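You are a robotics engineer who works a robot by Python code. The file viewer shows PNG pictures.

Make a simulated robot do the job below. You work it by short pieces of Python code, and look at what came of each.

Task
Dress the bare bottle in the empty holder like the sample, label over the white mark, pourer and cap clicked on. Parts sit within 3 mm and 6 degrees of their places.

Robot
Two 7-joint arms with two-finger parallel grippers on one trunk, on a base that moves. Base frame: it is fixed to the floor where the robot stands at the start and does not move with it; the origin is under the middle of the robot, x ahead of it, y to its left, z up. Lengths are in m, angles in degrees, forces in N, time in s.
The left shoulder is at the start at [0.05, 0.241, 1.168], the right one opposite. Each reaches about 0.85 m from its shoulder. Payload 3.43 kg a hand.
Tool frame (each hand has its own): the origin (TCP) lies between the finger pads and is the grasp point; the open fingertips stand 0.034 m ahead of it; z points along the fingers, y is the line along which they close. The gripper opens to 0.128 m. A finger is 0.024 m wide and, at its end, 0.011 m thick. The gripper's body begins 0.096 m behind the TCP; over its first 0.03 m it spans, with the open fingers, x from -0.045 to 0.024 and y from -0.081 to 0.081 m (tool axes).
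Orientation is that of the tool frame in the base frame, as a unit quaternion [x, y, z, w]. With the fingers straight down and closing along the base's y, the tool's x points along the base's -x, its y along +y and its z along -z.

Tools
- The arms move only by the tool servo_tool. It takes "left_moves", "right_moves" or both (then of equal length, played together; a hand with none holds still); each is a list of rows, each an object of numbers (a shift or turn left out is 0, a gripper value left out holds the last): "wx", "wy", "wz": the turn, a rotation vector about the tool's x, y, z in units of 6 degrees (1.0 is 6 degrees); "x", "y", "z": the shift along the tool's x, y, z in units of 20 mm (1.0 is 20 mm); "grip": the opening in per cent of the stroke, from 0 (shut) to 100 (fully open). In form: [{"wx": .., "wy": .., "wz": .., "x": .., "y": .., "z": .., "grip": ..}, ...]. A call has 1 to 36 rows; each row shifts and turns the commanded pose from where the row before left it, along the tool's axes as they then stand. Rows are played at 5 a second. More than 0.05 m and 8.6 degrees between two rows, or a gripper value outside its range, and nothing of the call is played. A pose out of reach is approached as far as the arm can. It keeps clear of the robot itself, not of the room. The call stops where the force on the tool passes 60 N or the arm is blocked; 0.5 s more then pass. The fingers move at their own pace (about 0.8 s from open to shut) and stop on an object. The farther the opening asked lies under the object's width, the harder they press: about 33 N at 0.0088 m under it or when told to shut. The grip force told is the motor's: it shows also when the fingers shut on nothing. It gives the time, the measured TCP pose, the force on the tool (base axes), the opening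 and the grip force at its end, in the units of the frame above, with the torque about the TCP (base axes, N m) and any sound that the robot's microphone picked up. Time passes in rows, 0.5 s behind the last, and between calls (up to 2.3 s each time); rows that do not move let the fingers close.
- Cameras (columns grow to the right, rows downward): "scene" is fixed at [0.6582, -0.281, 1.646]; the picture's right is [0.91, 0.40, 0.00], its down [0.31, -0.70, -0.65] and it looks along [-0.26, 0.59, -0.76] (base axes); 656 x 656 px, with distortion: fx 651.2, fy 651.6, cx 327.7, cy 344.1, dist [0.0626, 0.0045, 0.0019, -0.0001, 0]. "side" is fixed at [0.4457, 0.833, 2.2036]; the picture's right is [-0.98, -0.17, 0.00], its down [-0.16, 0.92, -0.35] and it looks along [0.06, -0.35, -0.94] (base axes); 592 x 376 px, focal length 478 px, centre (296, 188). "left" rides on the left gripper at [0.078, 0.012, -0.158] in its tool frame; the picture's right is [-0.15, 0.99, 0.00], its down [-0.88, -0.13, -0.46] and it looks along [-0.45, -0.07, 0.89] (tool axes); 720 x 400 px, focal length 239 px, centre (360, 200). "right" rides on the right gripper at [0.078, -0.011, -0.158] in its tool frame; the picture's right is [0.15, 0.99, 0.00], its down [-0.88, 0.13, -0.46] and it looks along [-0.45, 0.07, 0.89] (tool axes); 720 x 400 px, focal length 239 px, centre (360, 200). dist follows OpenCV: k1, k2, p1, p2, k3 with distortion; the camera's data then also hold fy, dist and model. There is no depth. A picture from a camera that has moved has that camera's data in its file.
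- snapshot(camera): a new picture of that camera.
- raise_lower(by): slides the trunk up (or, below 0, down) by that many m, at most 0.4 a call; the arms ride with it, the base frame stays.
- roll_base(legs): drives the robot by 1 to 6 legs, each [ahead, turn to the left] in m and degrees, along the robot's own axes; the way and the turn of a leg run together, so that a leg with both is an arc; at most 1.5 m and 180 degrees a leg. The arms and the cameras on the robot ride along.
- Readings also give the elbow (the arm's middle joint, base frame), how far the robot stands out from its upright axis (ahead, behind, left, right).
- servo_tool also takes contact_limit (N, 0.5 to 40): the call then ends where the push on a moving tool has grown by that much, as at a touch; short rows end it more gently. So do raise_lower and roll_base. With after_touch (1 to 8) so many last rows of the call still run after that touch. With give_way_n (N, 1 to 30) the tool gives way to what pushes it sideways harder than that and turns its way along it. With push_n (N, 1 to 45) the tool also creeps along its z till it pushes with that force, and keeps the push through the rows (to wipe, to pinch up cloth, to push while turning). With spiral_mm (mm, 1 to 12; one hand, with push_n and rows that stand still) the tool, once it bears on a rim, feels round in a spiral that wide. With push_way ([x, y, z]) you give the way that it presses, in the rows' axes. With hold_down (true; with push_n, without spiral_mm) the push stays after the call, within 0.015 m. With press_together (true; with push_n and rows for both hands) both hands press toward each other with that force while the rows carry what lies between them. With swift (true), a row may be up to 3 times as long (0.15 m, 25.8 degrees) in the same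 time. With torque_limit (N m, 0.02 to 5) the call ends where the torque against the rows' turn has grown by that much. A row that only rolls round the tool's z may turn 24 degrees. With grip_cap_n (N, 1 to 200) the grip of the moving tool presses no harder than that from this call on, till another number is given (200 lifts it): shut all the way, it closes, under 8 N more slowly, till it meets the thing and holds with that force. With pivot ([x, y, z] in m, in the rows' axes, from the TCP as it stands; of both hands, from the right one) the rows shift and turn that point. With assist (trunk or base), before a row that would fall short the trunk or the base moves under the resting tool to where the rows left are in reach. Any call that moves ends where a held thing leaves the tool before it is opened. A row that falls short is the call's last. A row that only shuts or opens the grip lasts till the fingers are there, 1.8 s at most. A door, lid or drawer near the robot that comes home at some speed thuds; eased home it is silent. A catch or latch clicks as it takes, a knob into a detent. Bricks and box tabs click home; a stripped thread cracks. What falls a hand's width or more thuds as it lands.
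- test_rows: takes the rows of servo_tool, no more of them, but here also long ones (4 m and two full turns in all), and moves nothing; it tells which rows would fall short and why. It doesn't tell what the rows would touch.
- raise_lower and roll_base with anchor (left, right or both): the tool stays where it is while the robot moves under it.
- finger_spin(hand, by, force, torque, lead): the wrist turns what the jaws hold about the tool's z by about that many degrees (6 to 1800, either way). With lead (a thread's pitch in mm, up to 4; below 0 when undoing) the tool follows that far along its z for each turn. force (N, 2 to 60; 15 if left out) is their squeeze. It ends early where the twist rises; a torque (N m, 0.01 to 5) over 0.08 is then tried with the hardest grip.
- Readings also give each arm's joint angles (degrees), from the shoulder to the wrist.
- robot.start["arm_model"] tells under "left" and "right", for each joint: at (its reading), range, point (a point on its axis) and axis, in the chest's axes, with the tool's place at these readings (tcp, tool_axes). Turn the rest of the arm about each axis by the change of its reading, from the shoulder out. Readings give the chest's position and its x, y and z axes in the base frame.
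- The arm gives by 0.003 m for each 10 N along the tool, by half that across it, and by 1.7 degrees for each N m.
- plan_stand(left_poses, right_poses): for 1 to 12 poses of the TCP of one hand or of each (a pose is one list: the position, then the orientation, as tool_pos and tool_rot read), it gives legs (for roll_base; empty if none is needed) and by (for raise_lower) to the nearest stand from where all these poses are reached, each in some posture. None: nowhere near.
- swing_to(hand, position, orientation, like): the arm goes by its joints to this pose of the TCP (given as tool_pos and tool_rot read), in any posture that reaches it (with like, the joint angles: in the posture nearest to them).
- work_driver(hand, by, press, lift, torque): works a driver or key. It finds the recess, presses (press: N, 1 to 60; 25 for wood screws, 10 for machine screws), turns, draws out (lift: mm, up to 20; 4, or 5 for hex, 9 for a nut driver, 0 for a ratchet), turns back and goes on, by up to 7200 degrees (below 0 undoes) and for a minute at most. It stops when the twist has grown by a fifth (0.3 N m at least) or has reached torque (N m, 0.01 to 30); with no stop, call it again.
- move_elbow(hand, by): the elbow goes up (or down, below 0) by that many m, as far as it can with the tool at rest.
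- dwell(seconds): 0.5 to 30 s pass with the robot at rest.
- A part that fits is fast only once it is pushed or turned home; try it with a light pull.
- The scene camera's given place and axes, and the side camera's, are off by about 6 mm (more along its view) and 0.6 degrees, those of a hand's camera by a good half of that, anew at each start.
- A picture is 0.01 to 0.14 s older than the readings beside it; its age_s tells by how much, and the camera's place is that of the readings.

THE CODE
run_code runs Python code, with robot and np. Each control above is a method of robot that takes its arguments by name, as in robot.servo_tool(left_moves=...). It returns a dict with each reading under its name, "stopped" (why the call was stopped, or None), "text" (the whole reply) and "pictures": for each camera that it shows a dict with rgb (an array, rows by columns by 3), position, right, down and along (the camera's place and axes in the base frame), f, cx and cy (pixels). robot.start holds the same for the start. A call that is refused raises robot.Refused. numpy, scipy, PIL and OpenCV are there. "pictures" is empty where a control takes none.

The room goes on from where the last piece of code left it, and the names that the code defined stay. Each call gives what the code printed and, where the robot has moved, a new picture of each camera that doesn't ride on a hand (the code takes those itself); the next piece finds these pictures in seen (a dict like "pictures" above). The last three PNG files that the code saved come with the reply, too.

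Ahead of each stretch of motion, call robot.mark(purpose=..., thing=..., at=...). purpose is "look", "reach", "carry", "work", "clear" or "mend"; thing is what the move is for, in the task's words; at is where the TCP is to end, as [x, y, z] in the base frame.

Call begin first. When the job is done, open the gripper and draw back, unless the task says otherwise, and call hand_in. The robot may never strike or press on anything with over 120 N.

Request:
begin()

```text
The code runs in /workdir/runs/start0.
t: 0.0
left_tool_pos: [0.3433, 0.467, 1.2256]
left_tool_rot: [0.0, 1.0, 0.0, 0.0]
left_force: [0.4, -0.6, -0.3]
left_torque: [0.01, 0.01, 0.02]
left_grip_width: 0.1283
left_grasp_force: 0.1
left_joint angles: [3.3, 129.8, 12.4, 86.2, 130.2, -105.2, 5.1]
left_elbow: [0.0592, 0.4755, 1.372]
right_tool_pos: [0.3056, 0.0059, 1.1445]
right_tool_rot: [0.0, 1.0, 0.0, 0.0]
right_force: [0.5, 0.1, -0.5]
right_torque: [-0.02, 0.01, 0.01]
right_grip_width: 0.128
right_grasp_force: 0.1
right_joint angles: [104.4, 7.3, -63.3, 102.2, -68.2, 113.7, -76.9]
right_elbow: [0.3473, -0.2624, 1.2526]
trunk travel left (down, up): [-0.339, 0.062]
robot x, y, heading: [0.0011, 0.0035, 0.1]
stands out: [0.41, 0.28, 0.547, 0.324]
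chest position: [0.0, -0.0001, 1.168]
chest axes: [[1.0, 0.0, 0.0], [0.0, 1.0, 0.0], [0.0, 0.0, 1.0]]
at 0 s; pictures: scene, side
```

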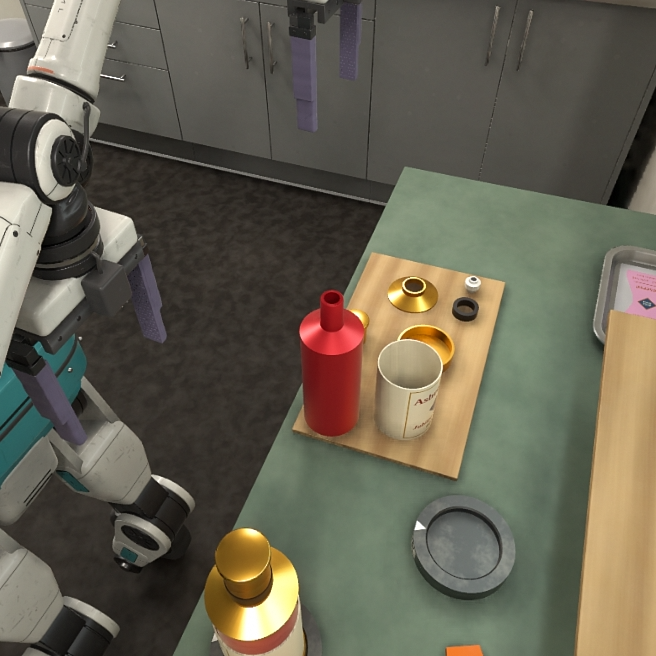

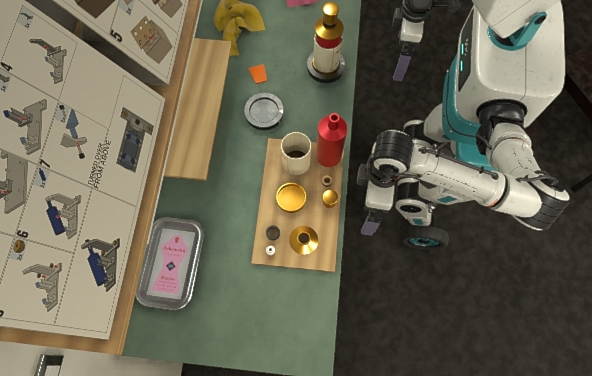

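```python
from PIL import Image
import json
print(robot.start.keys())
print(robot.start['text'])
P={}
for c in ['scene','side','left','right']:
    r=robot.snapshot(camera=c)
    p=r['pictures'][c]; P[c]=p
    print(c,{k:(v if k!='rgb' else v.shape) for k,v in p.items()})
def crop(p,box,s,name):
    im=Image.fromarray(p['rgb']).crop(box)
    im=im.resize((int(im.width*s),int(im.height*s)),Image.BICUBIC); im.save(name)
crop(P['scene'],(280,240,540,500),4,'a.png')
crop(P['side'],(220,0,380,290),4,'b.png')
crop(P['scene'],(170,480,530,656),3,'c.png')
print(robot.start['arm_model'])
```

```text
dict_keys(['stopped', 'text', 't', 'left_tool_pos', 'left_tool_rot', 'left_force', 'left_torque', 'left_grip_width', 'left_grasp_force', 'left_joint angles', 'left_elbow', 'right_tool_pos', 'right_tool_rot', 'right_force', 'right_torque', 'right_grip_width', 'right_grasp_force', 'right_joint angles', 'right_elbow', 'trunk travel left (down, up)', 'robot x, y, heading', 'stands out', 'chest position', 'chest axes', 'pictures', 'arm_model'])
t: 0.0
left_tool_pos: [0.3433, 0.467, 1.2256]
left_tool_rot: [0.0, 1.0, 0.0, 0.0]
left_force: [0.4, -0.6, -0.3]
left_torque: [0.01, 0.01, 0.02]
left_grip_width: 0.1283
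left_grasp_force: 0.1
left_joint angles: [3.3, 129.8, 12.4, 86.2, 130.2, -105.2, 5.1]
left_elbow: [0.0592, 0.4755, 1.372]
right_tool_pos: [0.3056, 0.0059, 1.1445]
right_tool_rot: [0.0, 1.0, 0.0, 0.0]
right_force: [0.5, 0.1, -0.5]
right_torque: [-0.02, 0.01, 0.01]
right_grip_width: 0.128
right_grasp_force: 0.1
right_joint angles: [104.4, 7.3, -63.3, 102.2, -68.2, 113.7, -76.9]
right_elbow: [0.3473, -0.2624, 1.2526]
trunk travel left (down, up): [-0.339, 0.062]
robot x, y, heading: [0.0011, 0.0035, 0.1]
stands out: [0.41, 0.28, 0.547, 0.324]
chest position: [0.0, -0.0001, 1.168]
chest axes: [[1.0, 0.0, 0.0], [0.0, 1.0, 0.0], [0.0, 0.0, 1.0]]
scene {'position': array([ 0.6582, -0.281 ,  1.646 ]), 'right': array([0.9144, 0.4048, 0.    ]), 'down': array([ 0.3081, -0.696 , -0.6486]), 'along': array([-0.2626,  0.5931, -0.7611]), 'f': 651.2, 'cx': 327.7, 'cy': 344.1, 'fy': 651.6, 'dist': array([ 0.0626,  0.0045,  0.0019, -0.0001,  0.    ]), 'model': 'radial', 'age_s': 0.102, 'rgb': (656, 656, 3)}
side {'position': array([0.4457, 0.833 , 2.2036]), 'right': array([-0.9849, -0.1729,  0.    ]), 'down': array([-0.1618,  0.9218, -0.3524]), 'along': array([ 0.0609, -0.3471, -0.9359]), 'f': 477.5, 'cx': 296.0, 'cy': 188.0, 'age_s': 0.055, 'rgb': (376, 592, 3)}
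left {'position': array([0.2671, 0.4775, 1.3838]), 'right': array([1.453e-01, 9.894e-01, 6.000e-04]), 'down': array([ 0.8805, -0.1295,  0.456 ]), 'along': array([ 0.4512, -0.0657, -0.8899]), 'f': 239.3, 'cx': 360.0, 'cy': 200.0, 'age_s': 0.021, 'rgb': (400, 720, 3)}
right {'position': array([ 0.2268, -0.0057,  1.3027]), 'right': array([-0.1458,  0.9893, -0.0016]), 'down': array([0.8817, 0.1307, 0.4535]), 'along': array([ 0.4488,  0.0647, -0.8913]), 'f': 239.3, 'cx': 360.0, 'cy': 200.0, 'age_s': 0.028, 'rgb': (400, 720, 3)}
{'left': {'at': [3.32, 129.81, 12.36, 86.21, 130.21, -105.2, 5.1], 'range': [[-66.0, 170.0], [-23.0, 147.0], [-147.0, 147.0], [2.0, 144.0], [-164.0, 164.0], [-115.0, 115.0], [-172.0, 172.0]], 'point': [[0.05, 0.1767, 0.0], [0.05, 0.2411, 0.0], [0.0466, 0.3126, 0.0594], [0.0578, 0.4765, 0.2025], [0.1481, 0.4838, 0.2402], [0.3441, 0.4663, 0.2938], [0.3442, 0.4663, 0.2388]], 'axis': [[0.0, -1.0, 0.0], [0.9983, 0.0, 0.0579], [0.0371, -0.7682, -0.6391], [0.2571, 0.6254, -0.7367], [-0.9611, 0.0859, -0.2625], [-0.089, -0.996, -0.0002], [-0.0003, -0.0002, 1.0]], 'slides': [False, False, False, False, False, False, False], 'tcp': [0.3442, 0.4663, 0.0578], 'tool_axes': [[-1.0, 0.0001, -0.0003], [0.0001, 1.0, 0.0002], [0.0003, 0.0002, -1.0]]}, 'right': {'at': [104.4, 7.35, -63.26, 102.25, -68.17, 113.7, -76.94], 'range': [[-66.0, 170.0], [-23.0, 147.0], [-147.0, 147.0], [2.0, 144.0], [-164.0, 164.0], [-115.0, 115.0], [-172.0, 172.0]], 'point': [[0.05, -0.1768, 0.0], [0.05, -0.2412, 0.0], [0.1393, -0.253, 0.0229], [0.3478, -0.2631, 0.0857], [0.3469, -0.1761, 0.1311], [0.305, 0.006, 0.2129], [0.305, 0.0059, 0.1579]], 'axis': [[0.0, -1.0, 0.0], [0.2487, 0.0, -0.9686], [0.9606, -0.1279, 0.2466], [-0.2778, -0.4463, 0.8507], [-0.205, 0.8927, 0.4014], [-0.9745, -0.2243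, 0.0011], [-0.001, -0.0008, -1.0]], 'slides': [False, False, False, False, False, False, False], 'tcp': [0.3048, 0.0058, -0.0231], 'tool_axes': [[-1.0, 0.0017, 0.001], [0.0017, 1.0, -0.0009], [-0.001, -0.0008, -1.0]]}}
at 0 s; pictures: a.png, b.png, c.png
```

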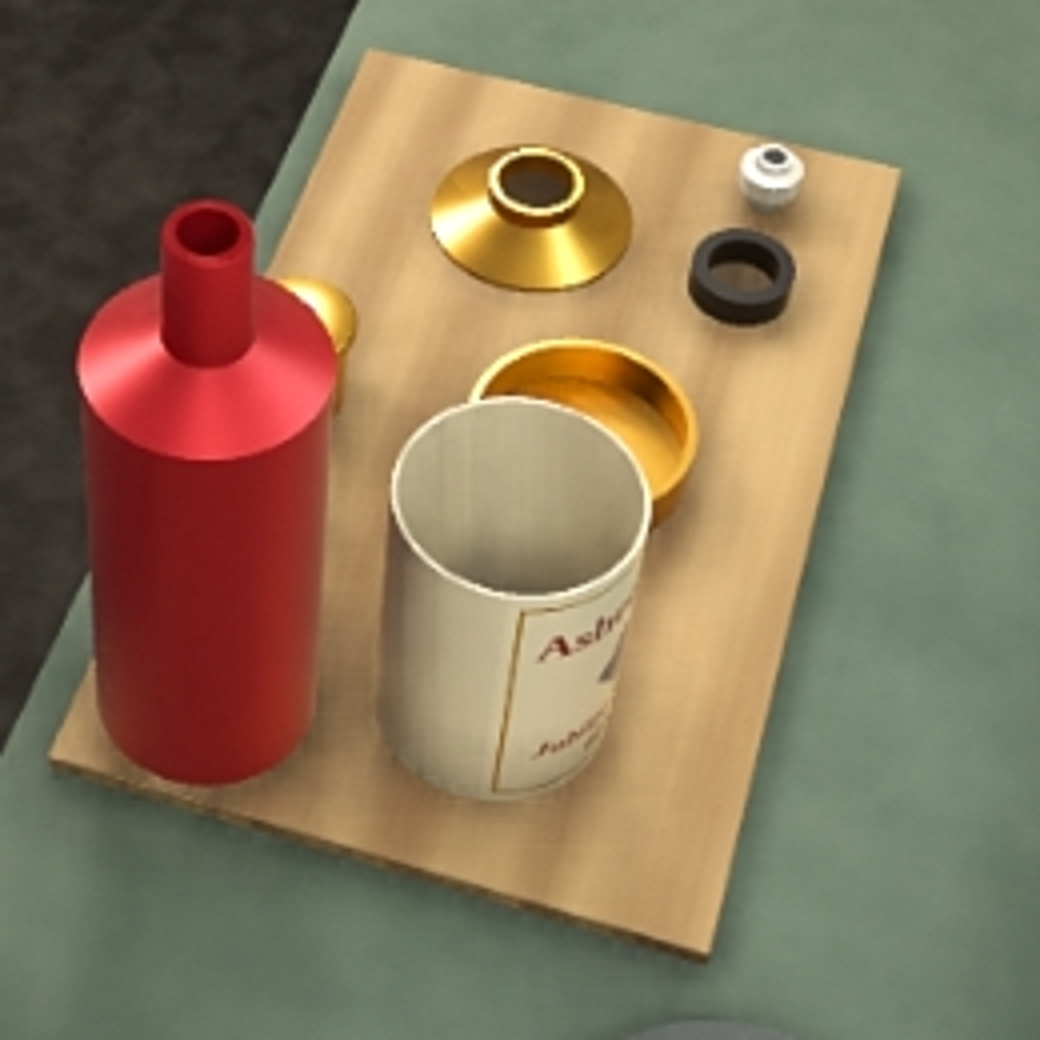

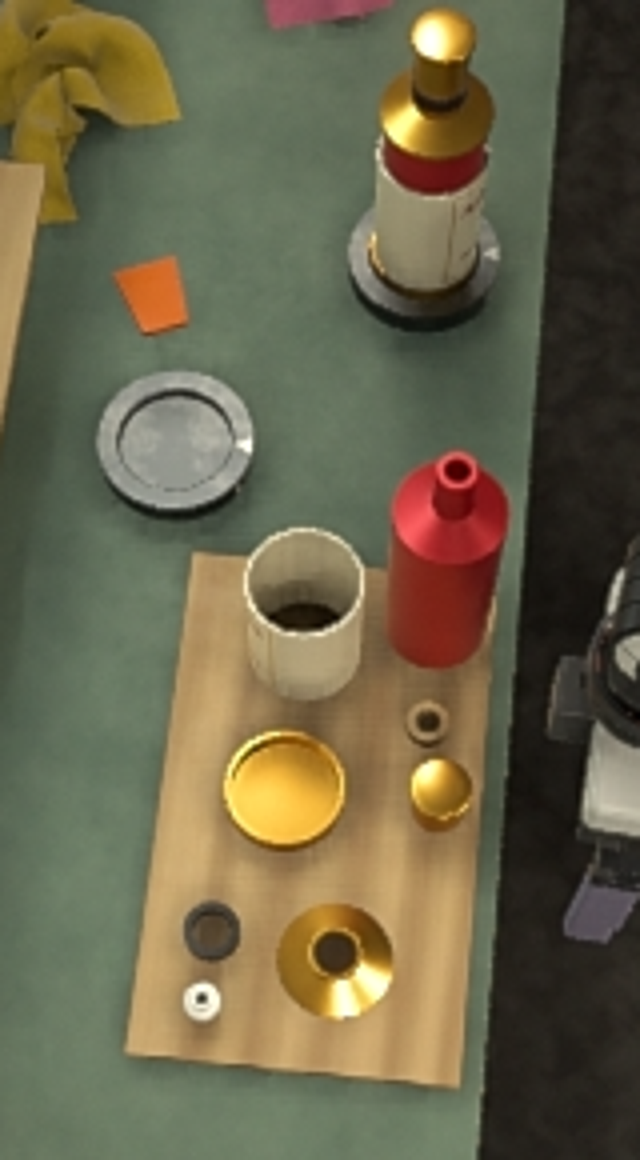

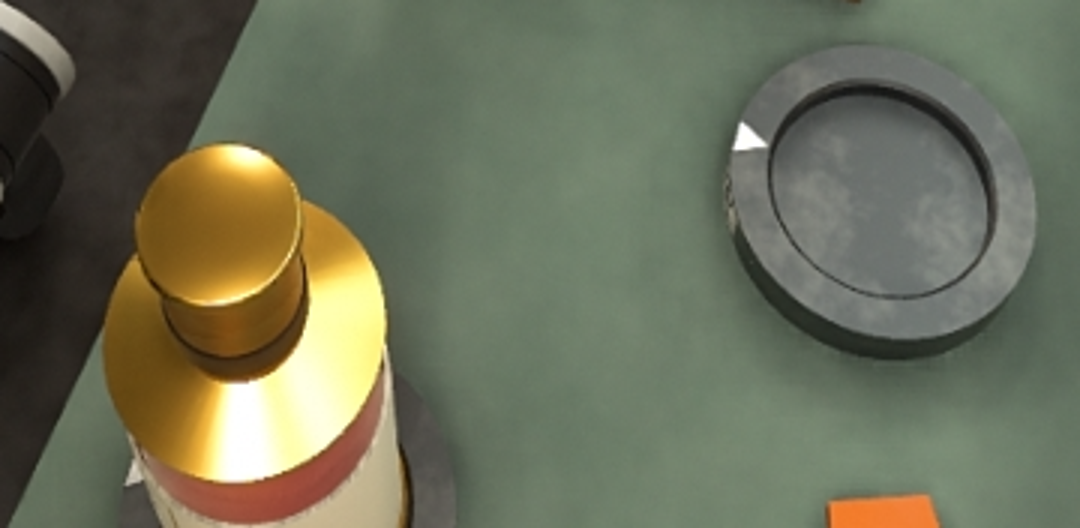

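```python
crop(P['left'],(0,0,720,400),2,'a.png')
crop(P['right'],(0,0,720,400),2,'b.png')
crop(P['side'],(295,0,360,90),12,'c.png')
```

```text
at 0 s; pictures: a.png, b.png, c.png
```

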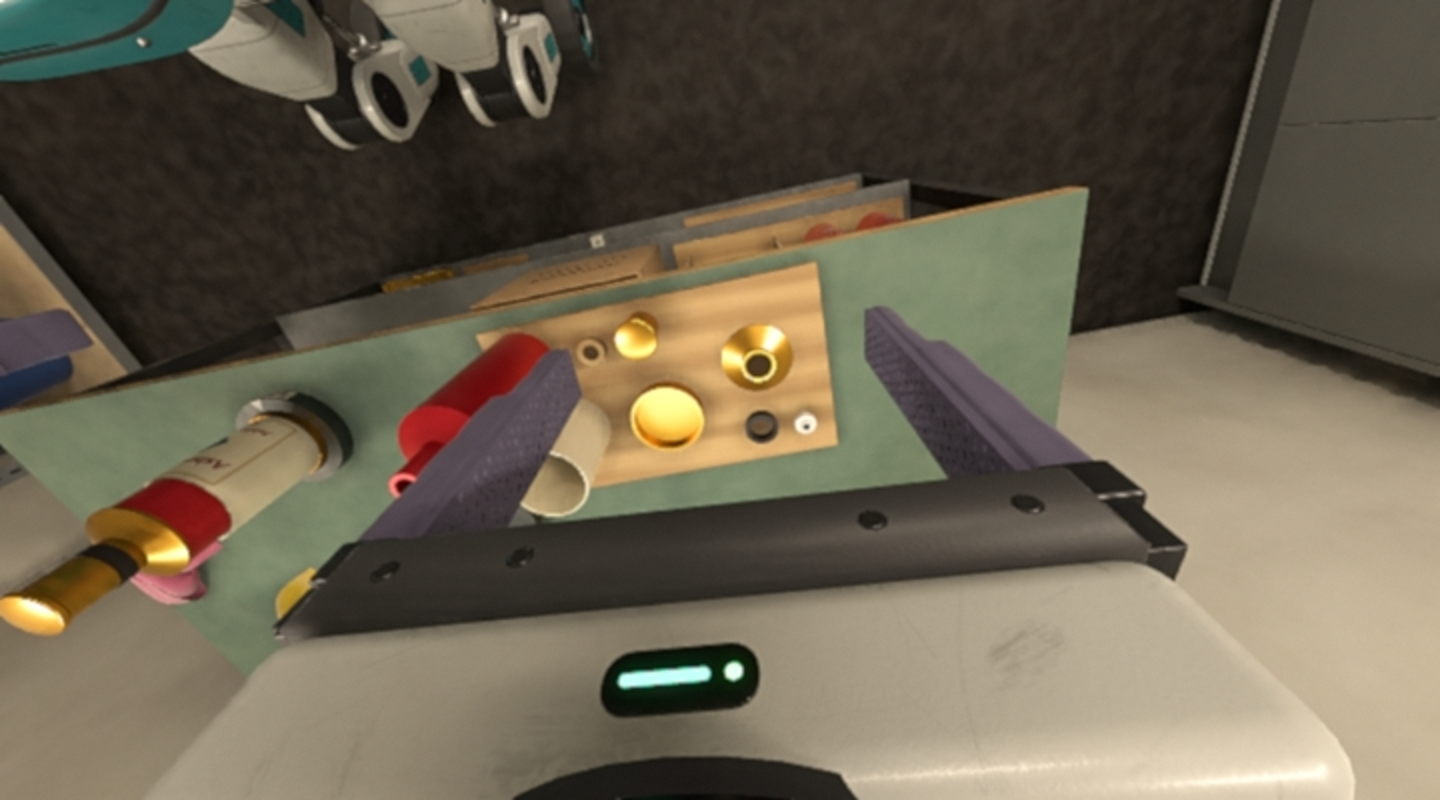

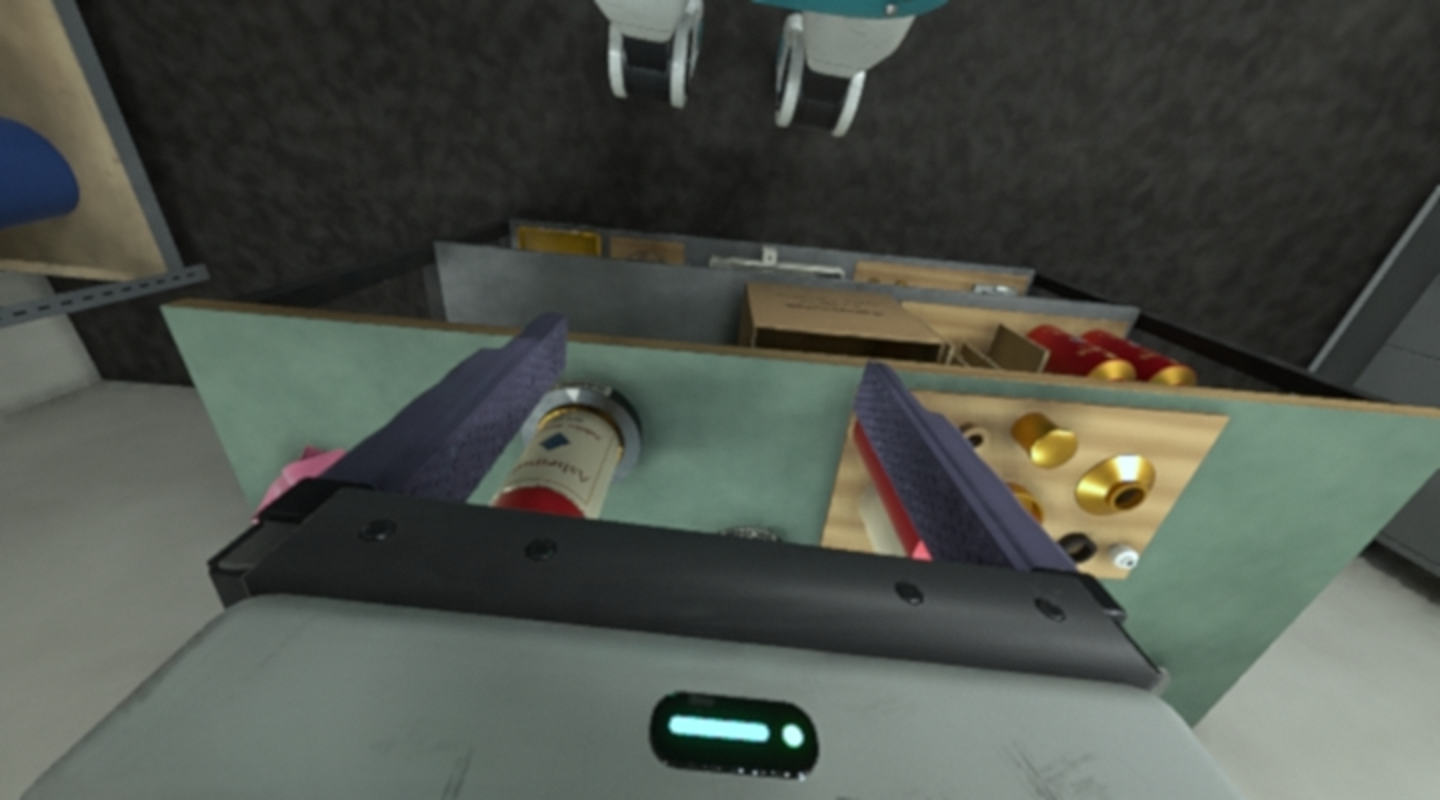

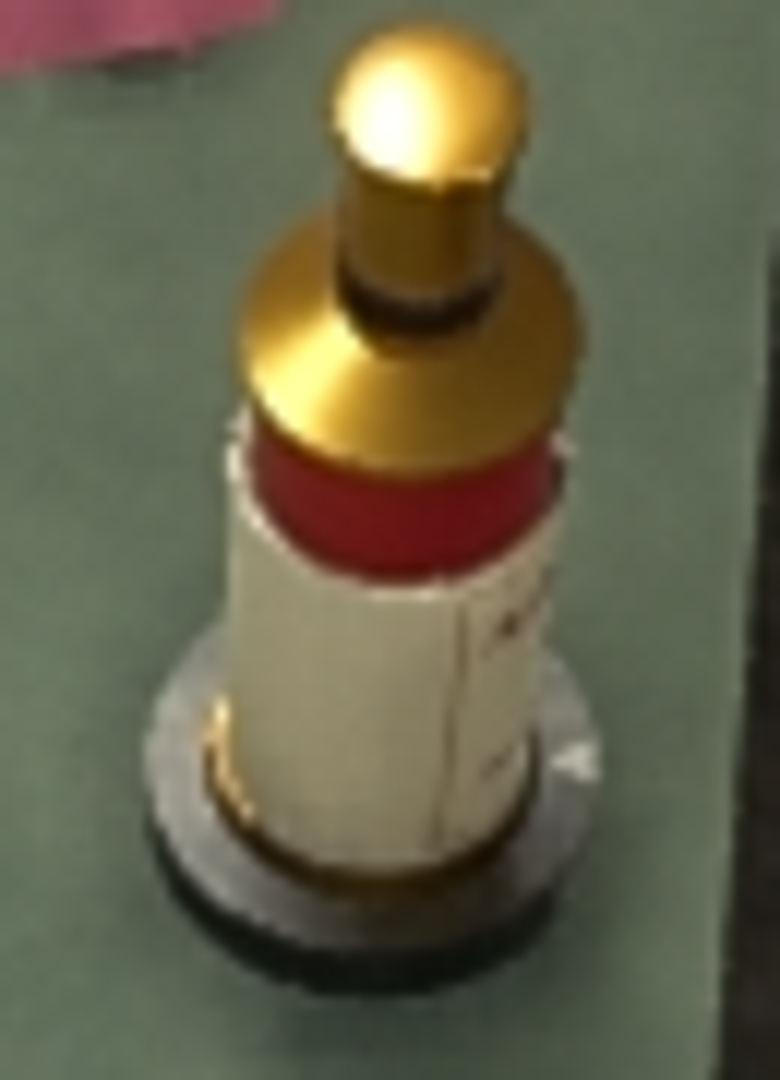

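```python
def snap(c,n=6):
    acc=None
    for i in range(n):
        p=robot.snapshot(camera=c)['pictures'][c]
        a=p['rgb'].astype(np.float32)
        acc=a if acc is None else acc+a
    p=dict(p); p['rgbf']=acc/n; p['rgb']=np.clip(acc/n+0.5,0,255).astype(np.uint8)
    return p
a=robot.snapshot(camera='left')['pictures']['left']['rgb'].astype(float)
b=robot.snapshot(camera='left')['pictures']['left']['rgb'].astype(float)
print(np.std(a-b))
P={c:snap(c) for c in ['scene','side','left','right']}
P0=dict(P)
crop(P['left'],(230,120,440,270),6,'a.png')
crop(P['left'],(0,180,190,330),7,'b.png')
crop(P['right'],(440,180,620,300),7,'c.png')
```

```text
1.126616492195153
at 0 s; pictures: a.png, b.png, c.png
```

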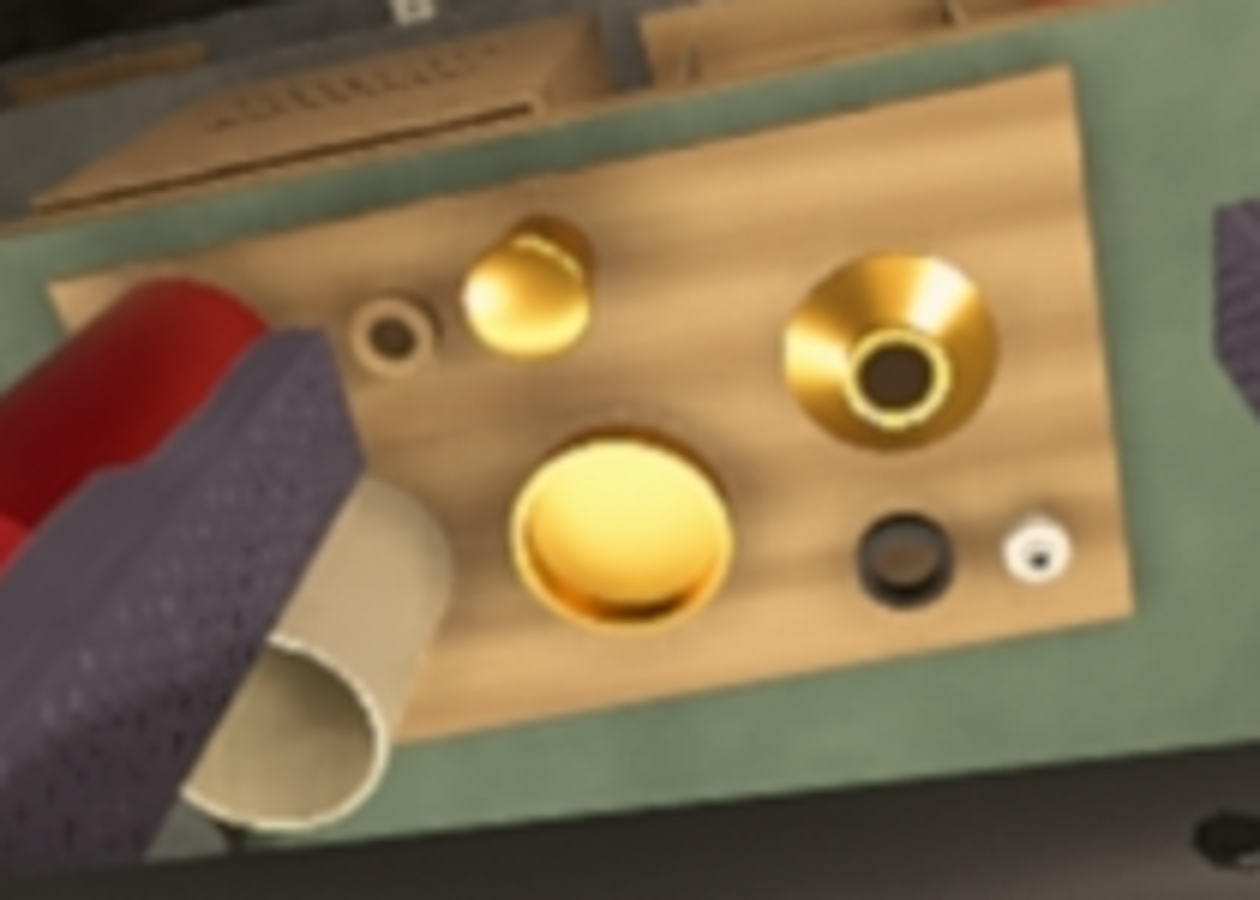

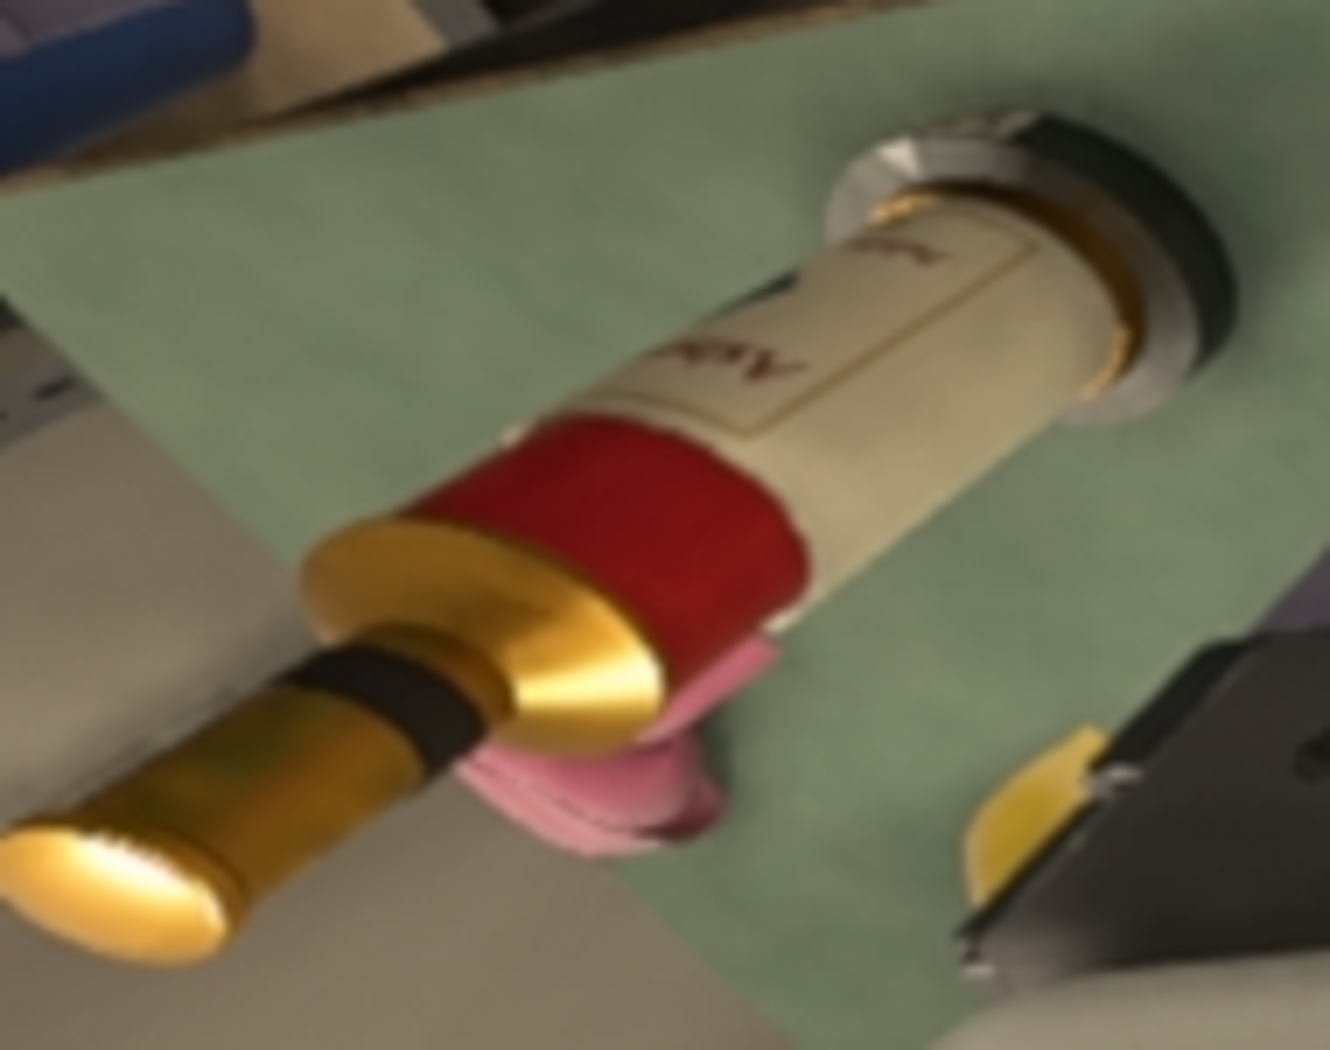

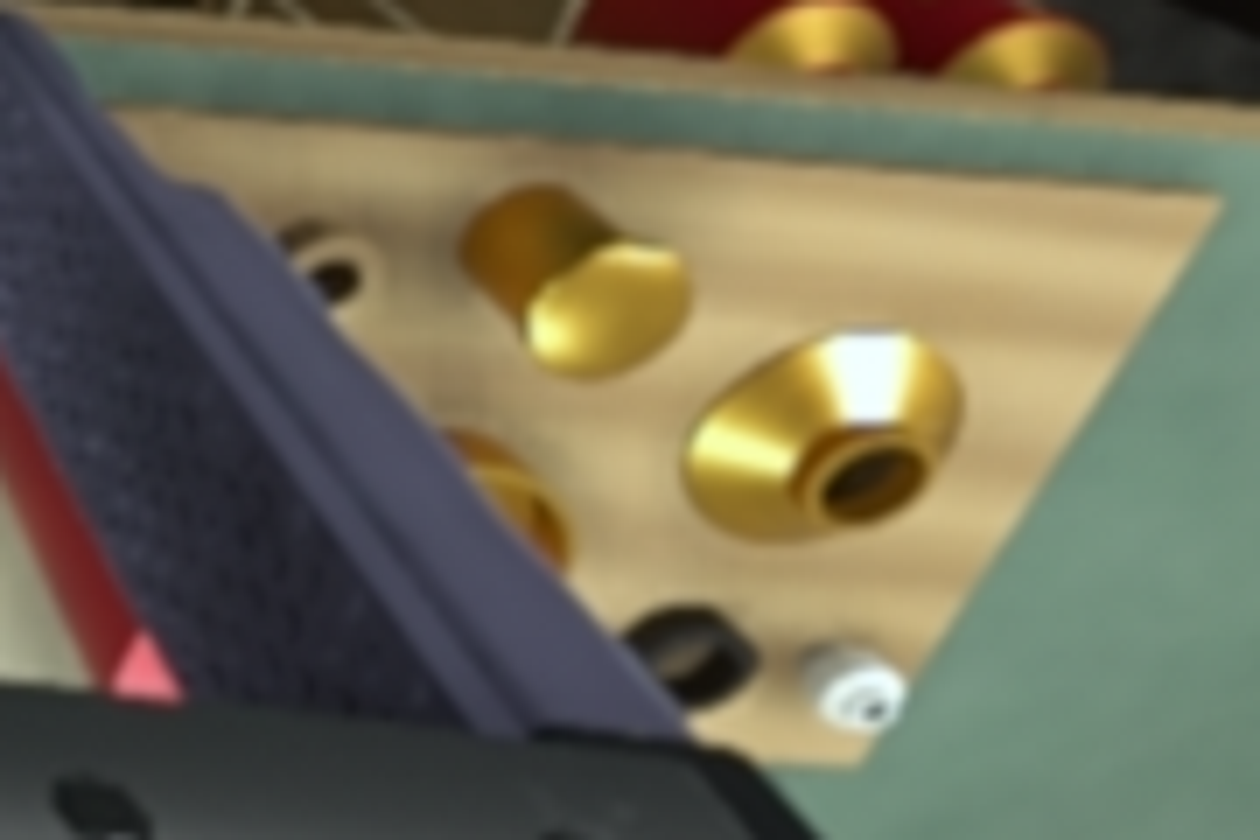

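```python
import cv2
from scipy.spatial.transform import Rotation as Rot
from scipy.optimize import least_squares
def camR(p):
    M=np.array([p['right'],p['down'],p['along']],float)
    u,s,vt=np.linalg.svd(M); return u@vt
def proj(p,X):
    X=np.atleast_2d(np.array(X,float))
    c=(X-p['position'])@camR(p).T
    x=c[:,0]/c[:,2]; y=c[:,1]/c[:,2]
    if 'dist' in p:
        k1,k2,p1,p2,k3=p['dist']; r2=x*x+y*y; rad=1+k1*r2+k2*r2**2+k3*r2**3
        x,y=x*rad+2*p1*x*y+p2*(r2+2*x*x), y*rad+p1*(r2+2*y*y)+2*p2*x*y
    return np.stack([p['f']*x+p['cx'],p.get('fy',p['f'])*y+p['cy']],1)
def ray(p,uv):
    K=np.array([[p['f'],0,p['cx']],[0,p.get('fy',p['f']),p['cy']],[0,0,1]])
    q=cv2.undistortPoints(np.array(uv,float).reshape(1,1,2),K,np.array(p.get('dist',np.zeros(5)))).ravel()
    d=camR(p).T@np.array([q[0],q[1],1]); return d/np.linalg.norm(d)
def onz(p,uv,z):
    d=ray(p,uv); return p['position']+d*(z-p['position'][2])/d[2]
def tri(obs):
    A=np.zeros((3,3));b=np.zeros(3)
    for p,uv in obs:
        d=ray(p,uv);M=np.eye(3)-np.outer(d,d);A+=M;b+=M@p['position']
    X=np.linalg.solve(A,b)
    return X,[np.round(proj(p,X)[0]-uv,1) for p,uv in obs]
sc=lambda u,v:(P0['scene'],(280+u/4,240+v/4))
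sd=lambda u,v:(P0['side'],(220+u/4,v/4))
lf=lambda u,v:(P0['left'],(230+u/6,120+v/6))
rt=lambda u,v:(P0['right'],(440+u/7,180+v/7))
sc2=lambda u,v:(P0['scene'],(170+u/3,480+v/3))
lf2=lambda u,v:(P0['left'],(u/7,180+v/7))
pts={'cNL':[sc(367,48),sd(459,1087),lf(1072,65),rt(1225,197)],
'cFL':[sc(901,169),sd(125,1052),lf(1134,611),rt(862,766)],
'cFR':[sc(710,953),sd(192,553)],
'cNR':[sc(49,757),lf(48,285)],
'shtop':[sc(537,182),sd(336,953),lf(897,378),rt(868,482)],
'pourtop':[sc(774,156),sd(202,998),lf(1039,557),rt(876,710)],
'ringtop':[sc(742,266),sd(212,928),lf(905,562)],
'cork':[sd(428,721),lf(391,338),rt(335,280)],
'captop':[sd(442,787),lf(527,303),rt(610,313)],
'bottletop':[sc(207,233),sd(457,469)],
'sleevetop':[sc(521,497),sd(304,580)],
'basetop':[sd(285,787),lf(622,535)],
'holdertop':[sc2(883,190),sd(175,438)],
'mark':[sc2(748,139),sd(245,445)],
'samplecap':[sc2(219,222),sd(443,36),lf2(115,895)],
'smark':[sd(492,254),lf2(900,155)]}
for k,o in pts.items():
    X,e=tri(o); print(k,X.round(4),e)
crop(P['side'],(0,0,220,376),4,'a.png')
crop(P['right'],(230,170,410,290),7,'b.png')
crop(P['scene'],(440,265,500,330),16,'c.png')
```

```text
cNL [0.3816 0.5624 0.8621] [array([5.3, 0.8]), array([ 0.3, -0.8]), array([-1.6, -0.3]), array([ 4.1, -2.9])]
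cFL [0.617  0.5782 0.8632] [array([4.3, 1.6]), array([ 0.7, -1. ]), array([-0.5,  0.6]), array([ 3.2, -2. ])]
cFR [0.6451 0.186  0.8609] [array([2.3, 0.5]), array([1., 0.])]
cNR [0.407  0.1694 0.8556] [array([ 2.4, -0.1]), array([-1.2, -1.1])]
shtop [0.4831 0.4875 0.8848] [array([4.6, 1.3]), array([ 0. , -0.9]), array([-1.4, -0.1]), array([ 3.9, -2.3])]
pourtop [0.5689 0.5362 0.8887] [array([4.3, 1.8]), array([ 0.6, -1. ]), array([-0.7,  0.7]), array([ 3.8, -2.2])]
ringtop [0.5695 0.4847 0.8759] [array([2.7, 0.3]), array([1.5, 0.2]), array([-0.2,  0.1])]
cork [0.447  0.2995 0.872 ] [array([-0.6,  0.2]), array([-0.8,  1. ]), array([ 1. , -1.6])]
captop [0.4303 0.3605 0.9013] [array([-1. ,  0.2]), array([-1.1,  0.9]), array([ 1.5, -1.8])]
bottletop [0.4496 0.2108 1.1007] [array([3.1, 0.7]), array([ 1.4, -0.2])]
sleevetop [0.5445 0.2504 0.9804] [array([2.6, 0.5]), array([ 1.2, -0. ])]
basetop [0.5407 0.3716 0.8759] [array([0.1, 0.5]), array([-0.5,  0.3])]
holdertop [0.6769 0.0955 0.8743] [array([1.7, 0.4]), array([0.6, 0. ])]
mark [0.6204 0.0929 0.8761] [array([2. , 0.4]), array([0.8, 0. ])]
samplecap [ 0.5098 -0.1102  1.1258] [array([3.1, 2.1]), array([0.9, 0.8]), array([-2.5,  1.2])]
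smark [ 0.4559 -0.1303  0.8579] [array([-0.1,  0.1]), array([-0.3, -0.1])]
at 0 s; pictures: a.png, b.png, c.png
```

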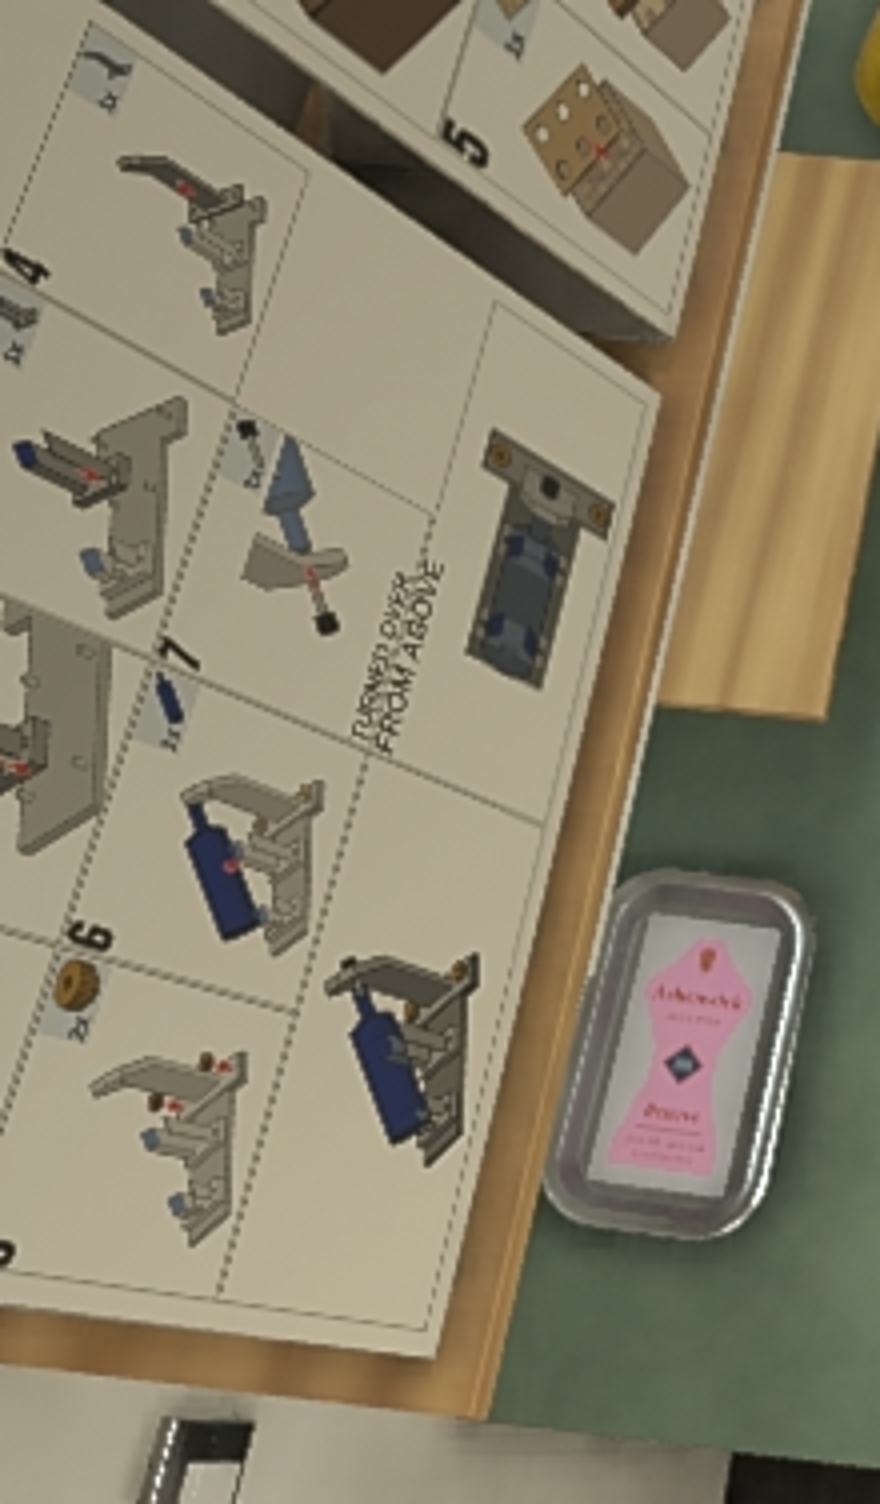

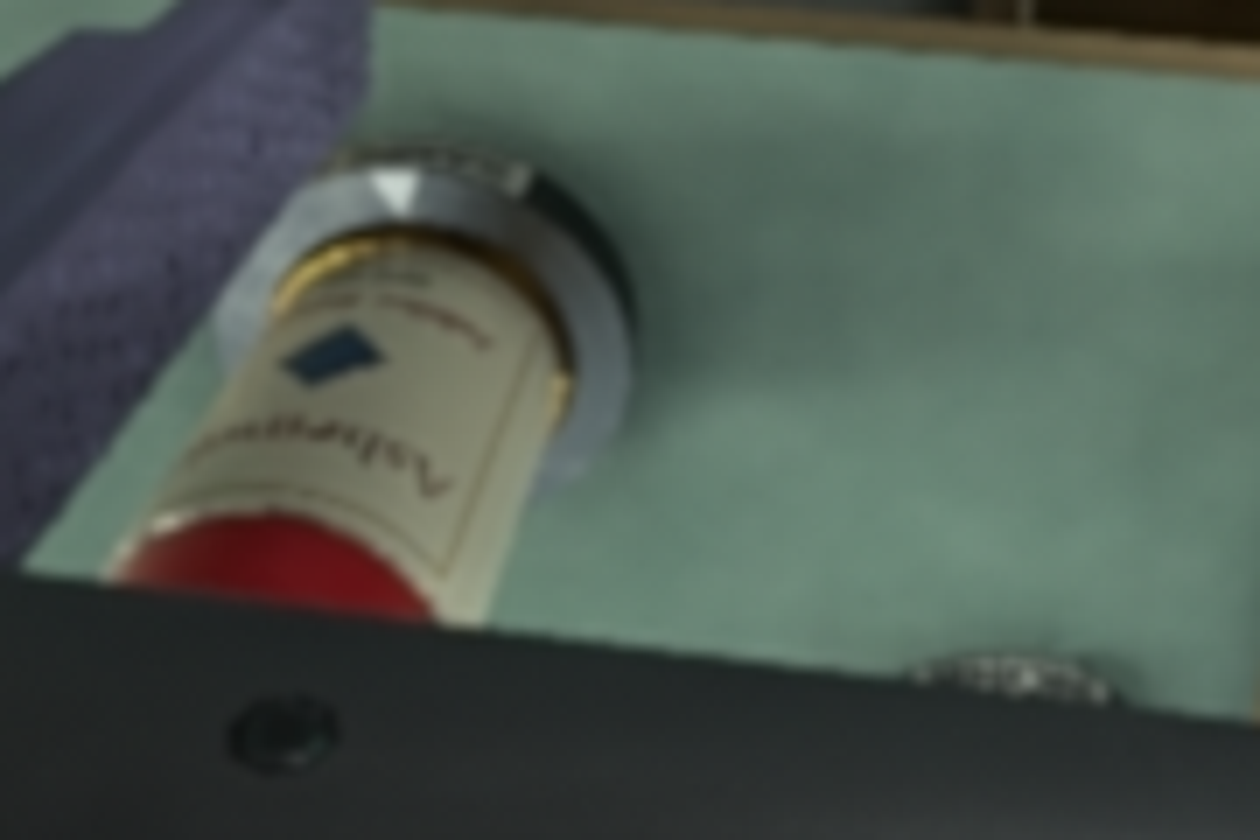

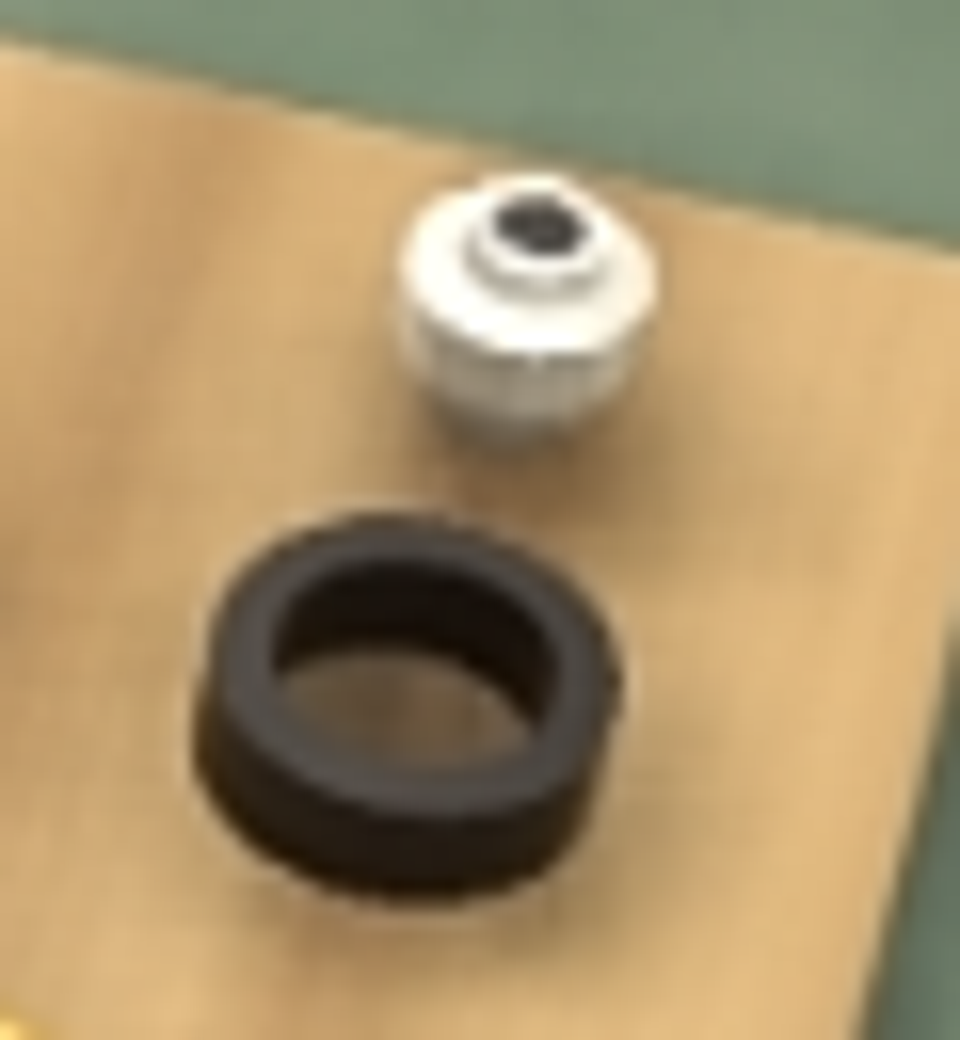

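```python
CAMS=['scene','side','left','right']
for c in CAMS: P0[c]['name']=c
def corr(p,d):
    R=camR(p); q=dict(p)
    q['position']=p['position']+R.T@d[:3]
    R2=Rot.from_rotvec(d[3:]).as_matrix().T@R
    q['right'],q['down'],q['along']=R2
    return q
SIG={'scene':np.r_[.004,.004,.008,[np.radians(.45)]*3],'side':np.r_[.004,.004,.008,[np.radians(.45)]*3],
     'left':np.r_[.0022,.0022,.004,[np.radians(.25)]*3],'right':np.r_[.0022,.0022,.004,[np.radians(.25)]*3]}
rt2=lambda u,v:(P0['right'],(230+u/7,170+v/7))
pts['smark'].append(rt2(397,185))
keys=list(pts)
X0=np.array([tri(pts[k])[0] for k in keys])
def res(v):
    D={c:v[6*i:6*i+6] for i,c in enumerate(CAMS)}
    X=v[24:].reshape(-1,3); Q={c:corr(P0[c],D[c]) for c in CAMS}
    r=[D[c]/SIG[c] for c in CAMS]
    for k,x in zip(keys,X):
        for p,uv in pts[k]:
            r.append((proj(Q[p['name']],x)[0]-uv)/(1.0 if 'cap' in k else 0.35))
    z=X[:4,2]; r.append((z-z.mean())/0.0003)
    z=X[[keys.index(k) for k in ['holdertop','mark','smark']],2]; r.append((z-z.mean())/0.0003)
    return np.concatenate(r)
s=least_squares(res,np.r_[np.zeros(24),X0.ravel()],x_scale=1e-3)
DC={c:s.x[6*i:6*i+6] for i,c in enumerate(CAMS)}
for c in CAMS: print(c,(DC[c][:3]*1000).round(1),np.degrees(DC[c][3:]).round(2))
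XP=dict(zip(keys,s.x[24:].reshape(-1,3)))
for k in keys: print(k,XP[k].round(4))
print(s.cost)
Q0={c:corr(P0[c],DC[c]) for c in CAMS}
# table edge, shelves, wheels
print('edge',onz(Q0['right'],(82,153),0.852),onz(Q0['right'],(719,208),0.852),onz(Q0['left'],(543,96),0.852))
print('shelf mid',tri([(Q0['right'],(569,154)),(Q0['left'],(454,90))]),tri([(Q0['right'],(217,121)),(Q0['left'],(138,158))]))
print('shelf low',tri([(Q0['right'],(517,134)),(Q0['left'],(430,87))]))
print('wheel',onz(Q0['right'],(420,68),0.08),onz(Q0['right'],(339,54),0.08),onz(Q0['left'],(243,63),0.08),onz(Q0['left'],(198,71),0.08))
print('carton',tri([(Q0['right'],(475,172)),(Q0['left'],(321,136))]))
for z in [1.15,1.2,1.25]:
    print(z,robot.plan_stand(left_poses=[[0.677,0.095,z,0,1,0,0]])['text'])
```

```text
scene [1.3 2.3 2. ] [-0.11  0.5   0.7 ]
side [-1.7  0.4 -0.8] [-0.02 -0.04  0.33]
left [-1.   0.4 -2.1] [-0.19  0.03 -0.15]
right [ 1.1 -0.8 -0.7] [ 0.25  0.05 -0.28]
cNL [0.3852 0.5657 0.8553]
cFL [0.6232 0.5813 0.8555]
cFR [0.6502 0.1846 0.8554]
cNR [0.4128 0.1679 0.8554]
shtop [0.4877 0.4897 0.8785]
pourtop [0.5743 0.5387 0.882 ]
ringtop [0.5773 0.4848 0.8692]
cork [0.447  0.2999 0.871 ]
captop [0.4306 0.361  0.8997]
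bottletop [0.4546 0.2118 1.0971]
sleevetop [0.5502 0.2502 0.9759]
basetop [0.5439 0.3711 0.8741]
holdertop [0.6815 0.0932 0.8705]
mark [0.6245 0.092  0.8706]
samplecap [ 0.5117 -0.11    1.1269]
smark [ 0.4554 -0.12    0.8706]
11.604595079518731
edge [ 0.43140865 -0.51653151  0.852     ] [0.35256885 0.78844873 0.852     ] [0.35525017 0.84281443 0.852     ]
shelf mid (array([0.35829081, 0.81516643, 0.41034757]), [array([-0.3,  0.6]), array([ 0.1, -0.6])]) (array([ 0.43614709, -0.49822399,  0.40355234]), [array([-0.,  0.]), array([-0., -0.])])
shelf low (array([0.35642922, 0.81586414, 0.06576148]), [array([-0.6,  1.3]), array([ 0.1, -1.4])])
wheel [0.14000138 0.25013552 0.08      ] [ 0.14113365 -0.11429958  0.08      ] [ 0.1314197  -0.06447266  0.08      ] [ 0.13254814 -0.29065708  0.08      ]
carton (array([0.40344569, 0.34140849, 0.67744364]), [array([-0.,  0.]), array([-0., -0.])])
1.15 legs: [[0.0, -45.0], [0.1061, 0.0], [0.0, 15.0]]
by: 0.0
1.2 legs: [[0.075, 0.0], [0.0, -60.0]]
by: 0.0
1.25 legs: [[0.075, 0.0], [0.0, -60.0]]
by: 0.0
at 0 s; pictures: scene, side
```

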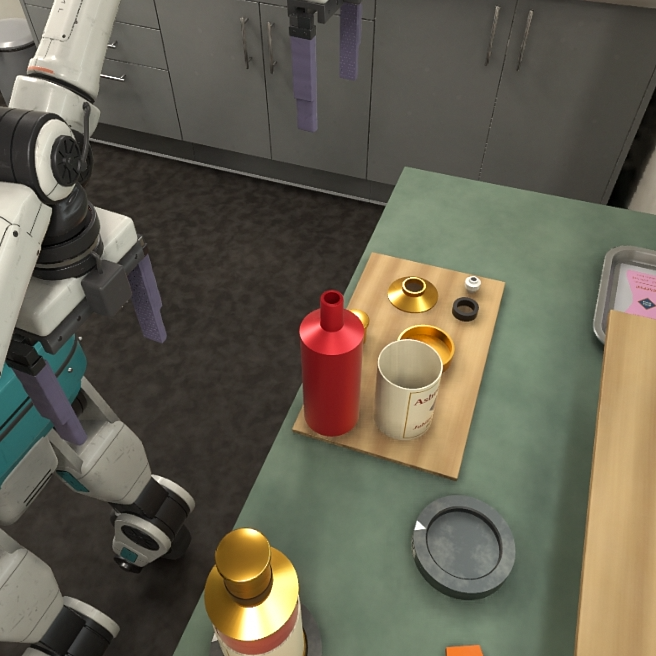

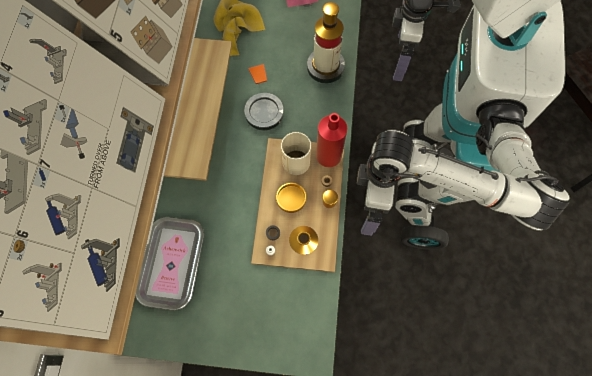

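```python
from scipy.ndimage import map_coordinates, gaussian_filter
from PIL import ImageDraw
def circ(c,r,th=None,R=None):
    if th is None: th=np.linspace(0,2*np.pi,121)
    v=np.stack([np.cos(th),np.sin(th),0*th],1)*r
    if R is not None: v=v@R.T
    return np.array(c)+v
def overlay(p,box,s,curves,name=None,gain=1.0,dots=()):
    im=Image.fromarray(np.clip(p['rgb'].astype(float)*gain,0,255).astype(np.uint8)).crop(box)
    im=im.resize((int(im.width*s),int(im.height*s)),Image.BICUBIC)
    d=ImageDraw.Draw(im)
    for C in curves:
        uv=(proj(p,C)-box[:2])*s
        for u,v in uv[::2] if len(uv)>10 else uv: d.ellipse([u-1,v-1,u+1,v+1],fill=(0,255,255))
    for uv in dots:
        for u,v in (np.array(uv).reshape(-1,2)-box[:2])*s: d.ellipse([u-1.5,v-1.5,u+1.5,v+1.5],fill=(255,0,255))
    if name: im.save(name)
    return im
def around(p,curves,m=6):
    uv=np.concatenate([proj(p,C) for C in curves]); a=uv.min(0)-m; b=uv.max(0)+m
    c=(a+b)/2; h=(b-a).max()/2
    return tuple(int(round(x)) for x in (c[0]-h,c[1]-h))+tuple(int(round(x))+int(2*h) for x in (c[0]-h,c[1]-h))
def tile(ims,name,cols=3):
    w=max(i.width for i in ims);h=max(i.height for i in ims)
    rows=(len(ims)+cols-1)//cols
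    T=Image.new('RGB',(w*min(cols,len(ims)),h*rows))
    for k,i in enumerate(ims): T.paste(i,((k%cols)*w,(k//cols)*h))
    T.save(name)
def show(p,curves,size=450,m=6,draw=True,**k):
    b=around(p,curves,m); return overlay(p,b,size/(b[2]-b[0]),curves if draw else [],**k)
zb=0.8554
def stack(xy,prof,z0=0): return [circ([xy[0],xy[1],z0+z],r) for z,r in prof]
cork=stack(XP['cork'],[(0,.015),(.014,.015),(.014,.008)],zb)
pour=stack(XP['pourtop'],[(0,.007),(.013,.012),(.022,.012),(.027,.005)],zb)
ring=stack(XP['ringtop'],[(0,.0185),(.013,.0185),(.013,.0135)],zb)
neck=stack(XP['bottletop'],[(.2417,.0125),(.2417,.0085),(.19,.0125)],zb)
cap=stack(XP['captop'],[(0,.018),(.044,.021)],zb)
tile([show(Q0[c],cork) for c in ['side','left','right']]+[show(Q0[c],cork,draw=False) for c in ['side','left','right']],'a.png')
tile([show(Q0['scene'],x) for x in [pour,ring,neck]]+[show(Q0[c],cap) for c in ['side','left','right']],'b.png')
crop(P0['side'],(330,0,592,300),4,'c.png')
```

```text
at 0 s; pictures: a.png, b.png, c.png
```

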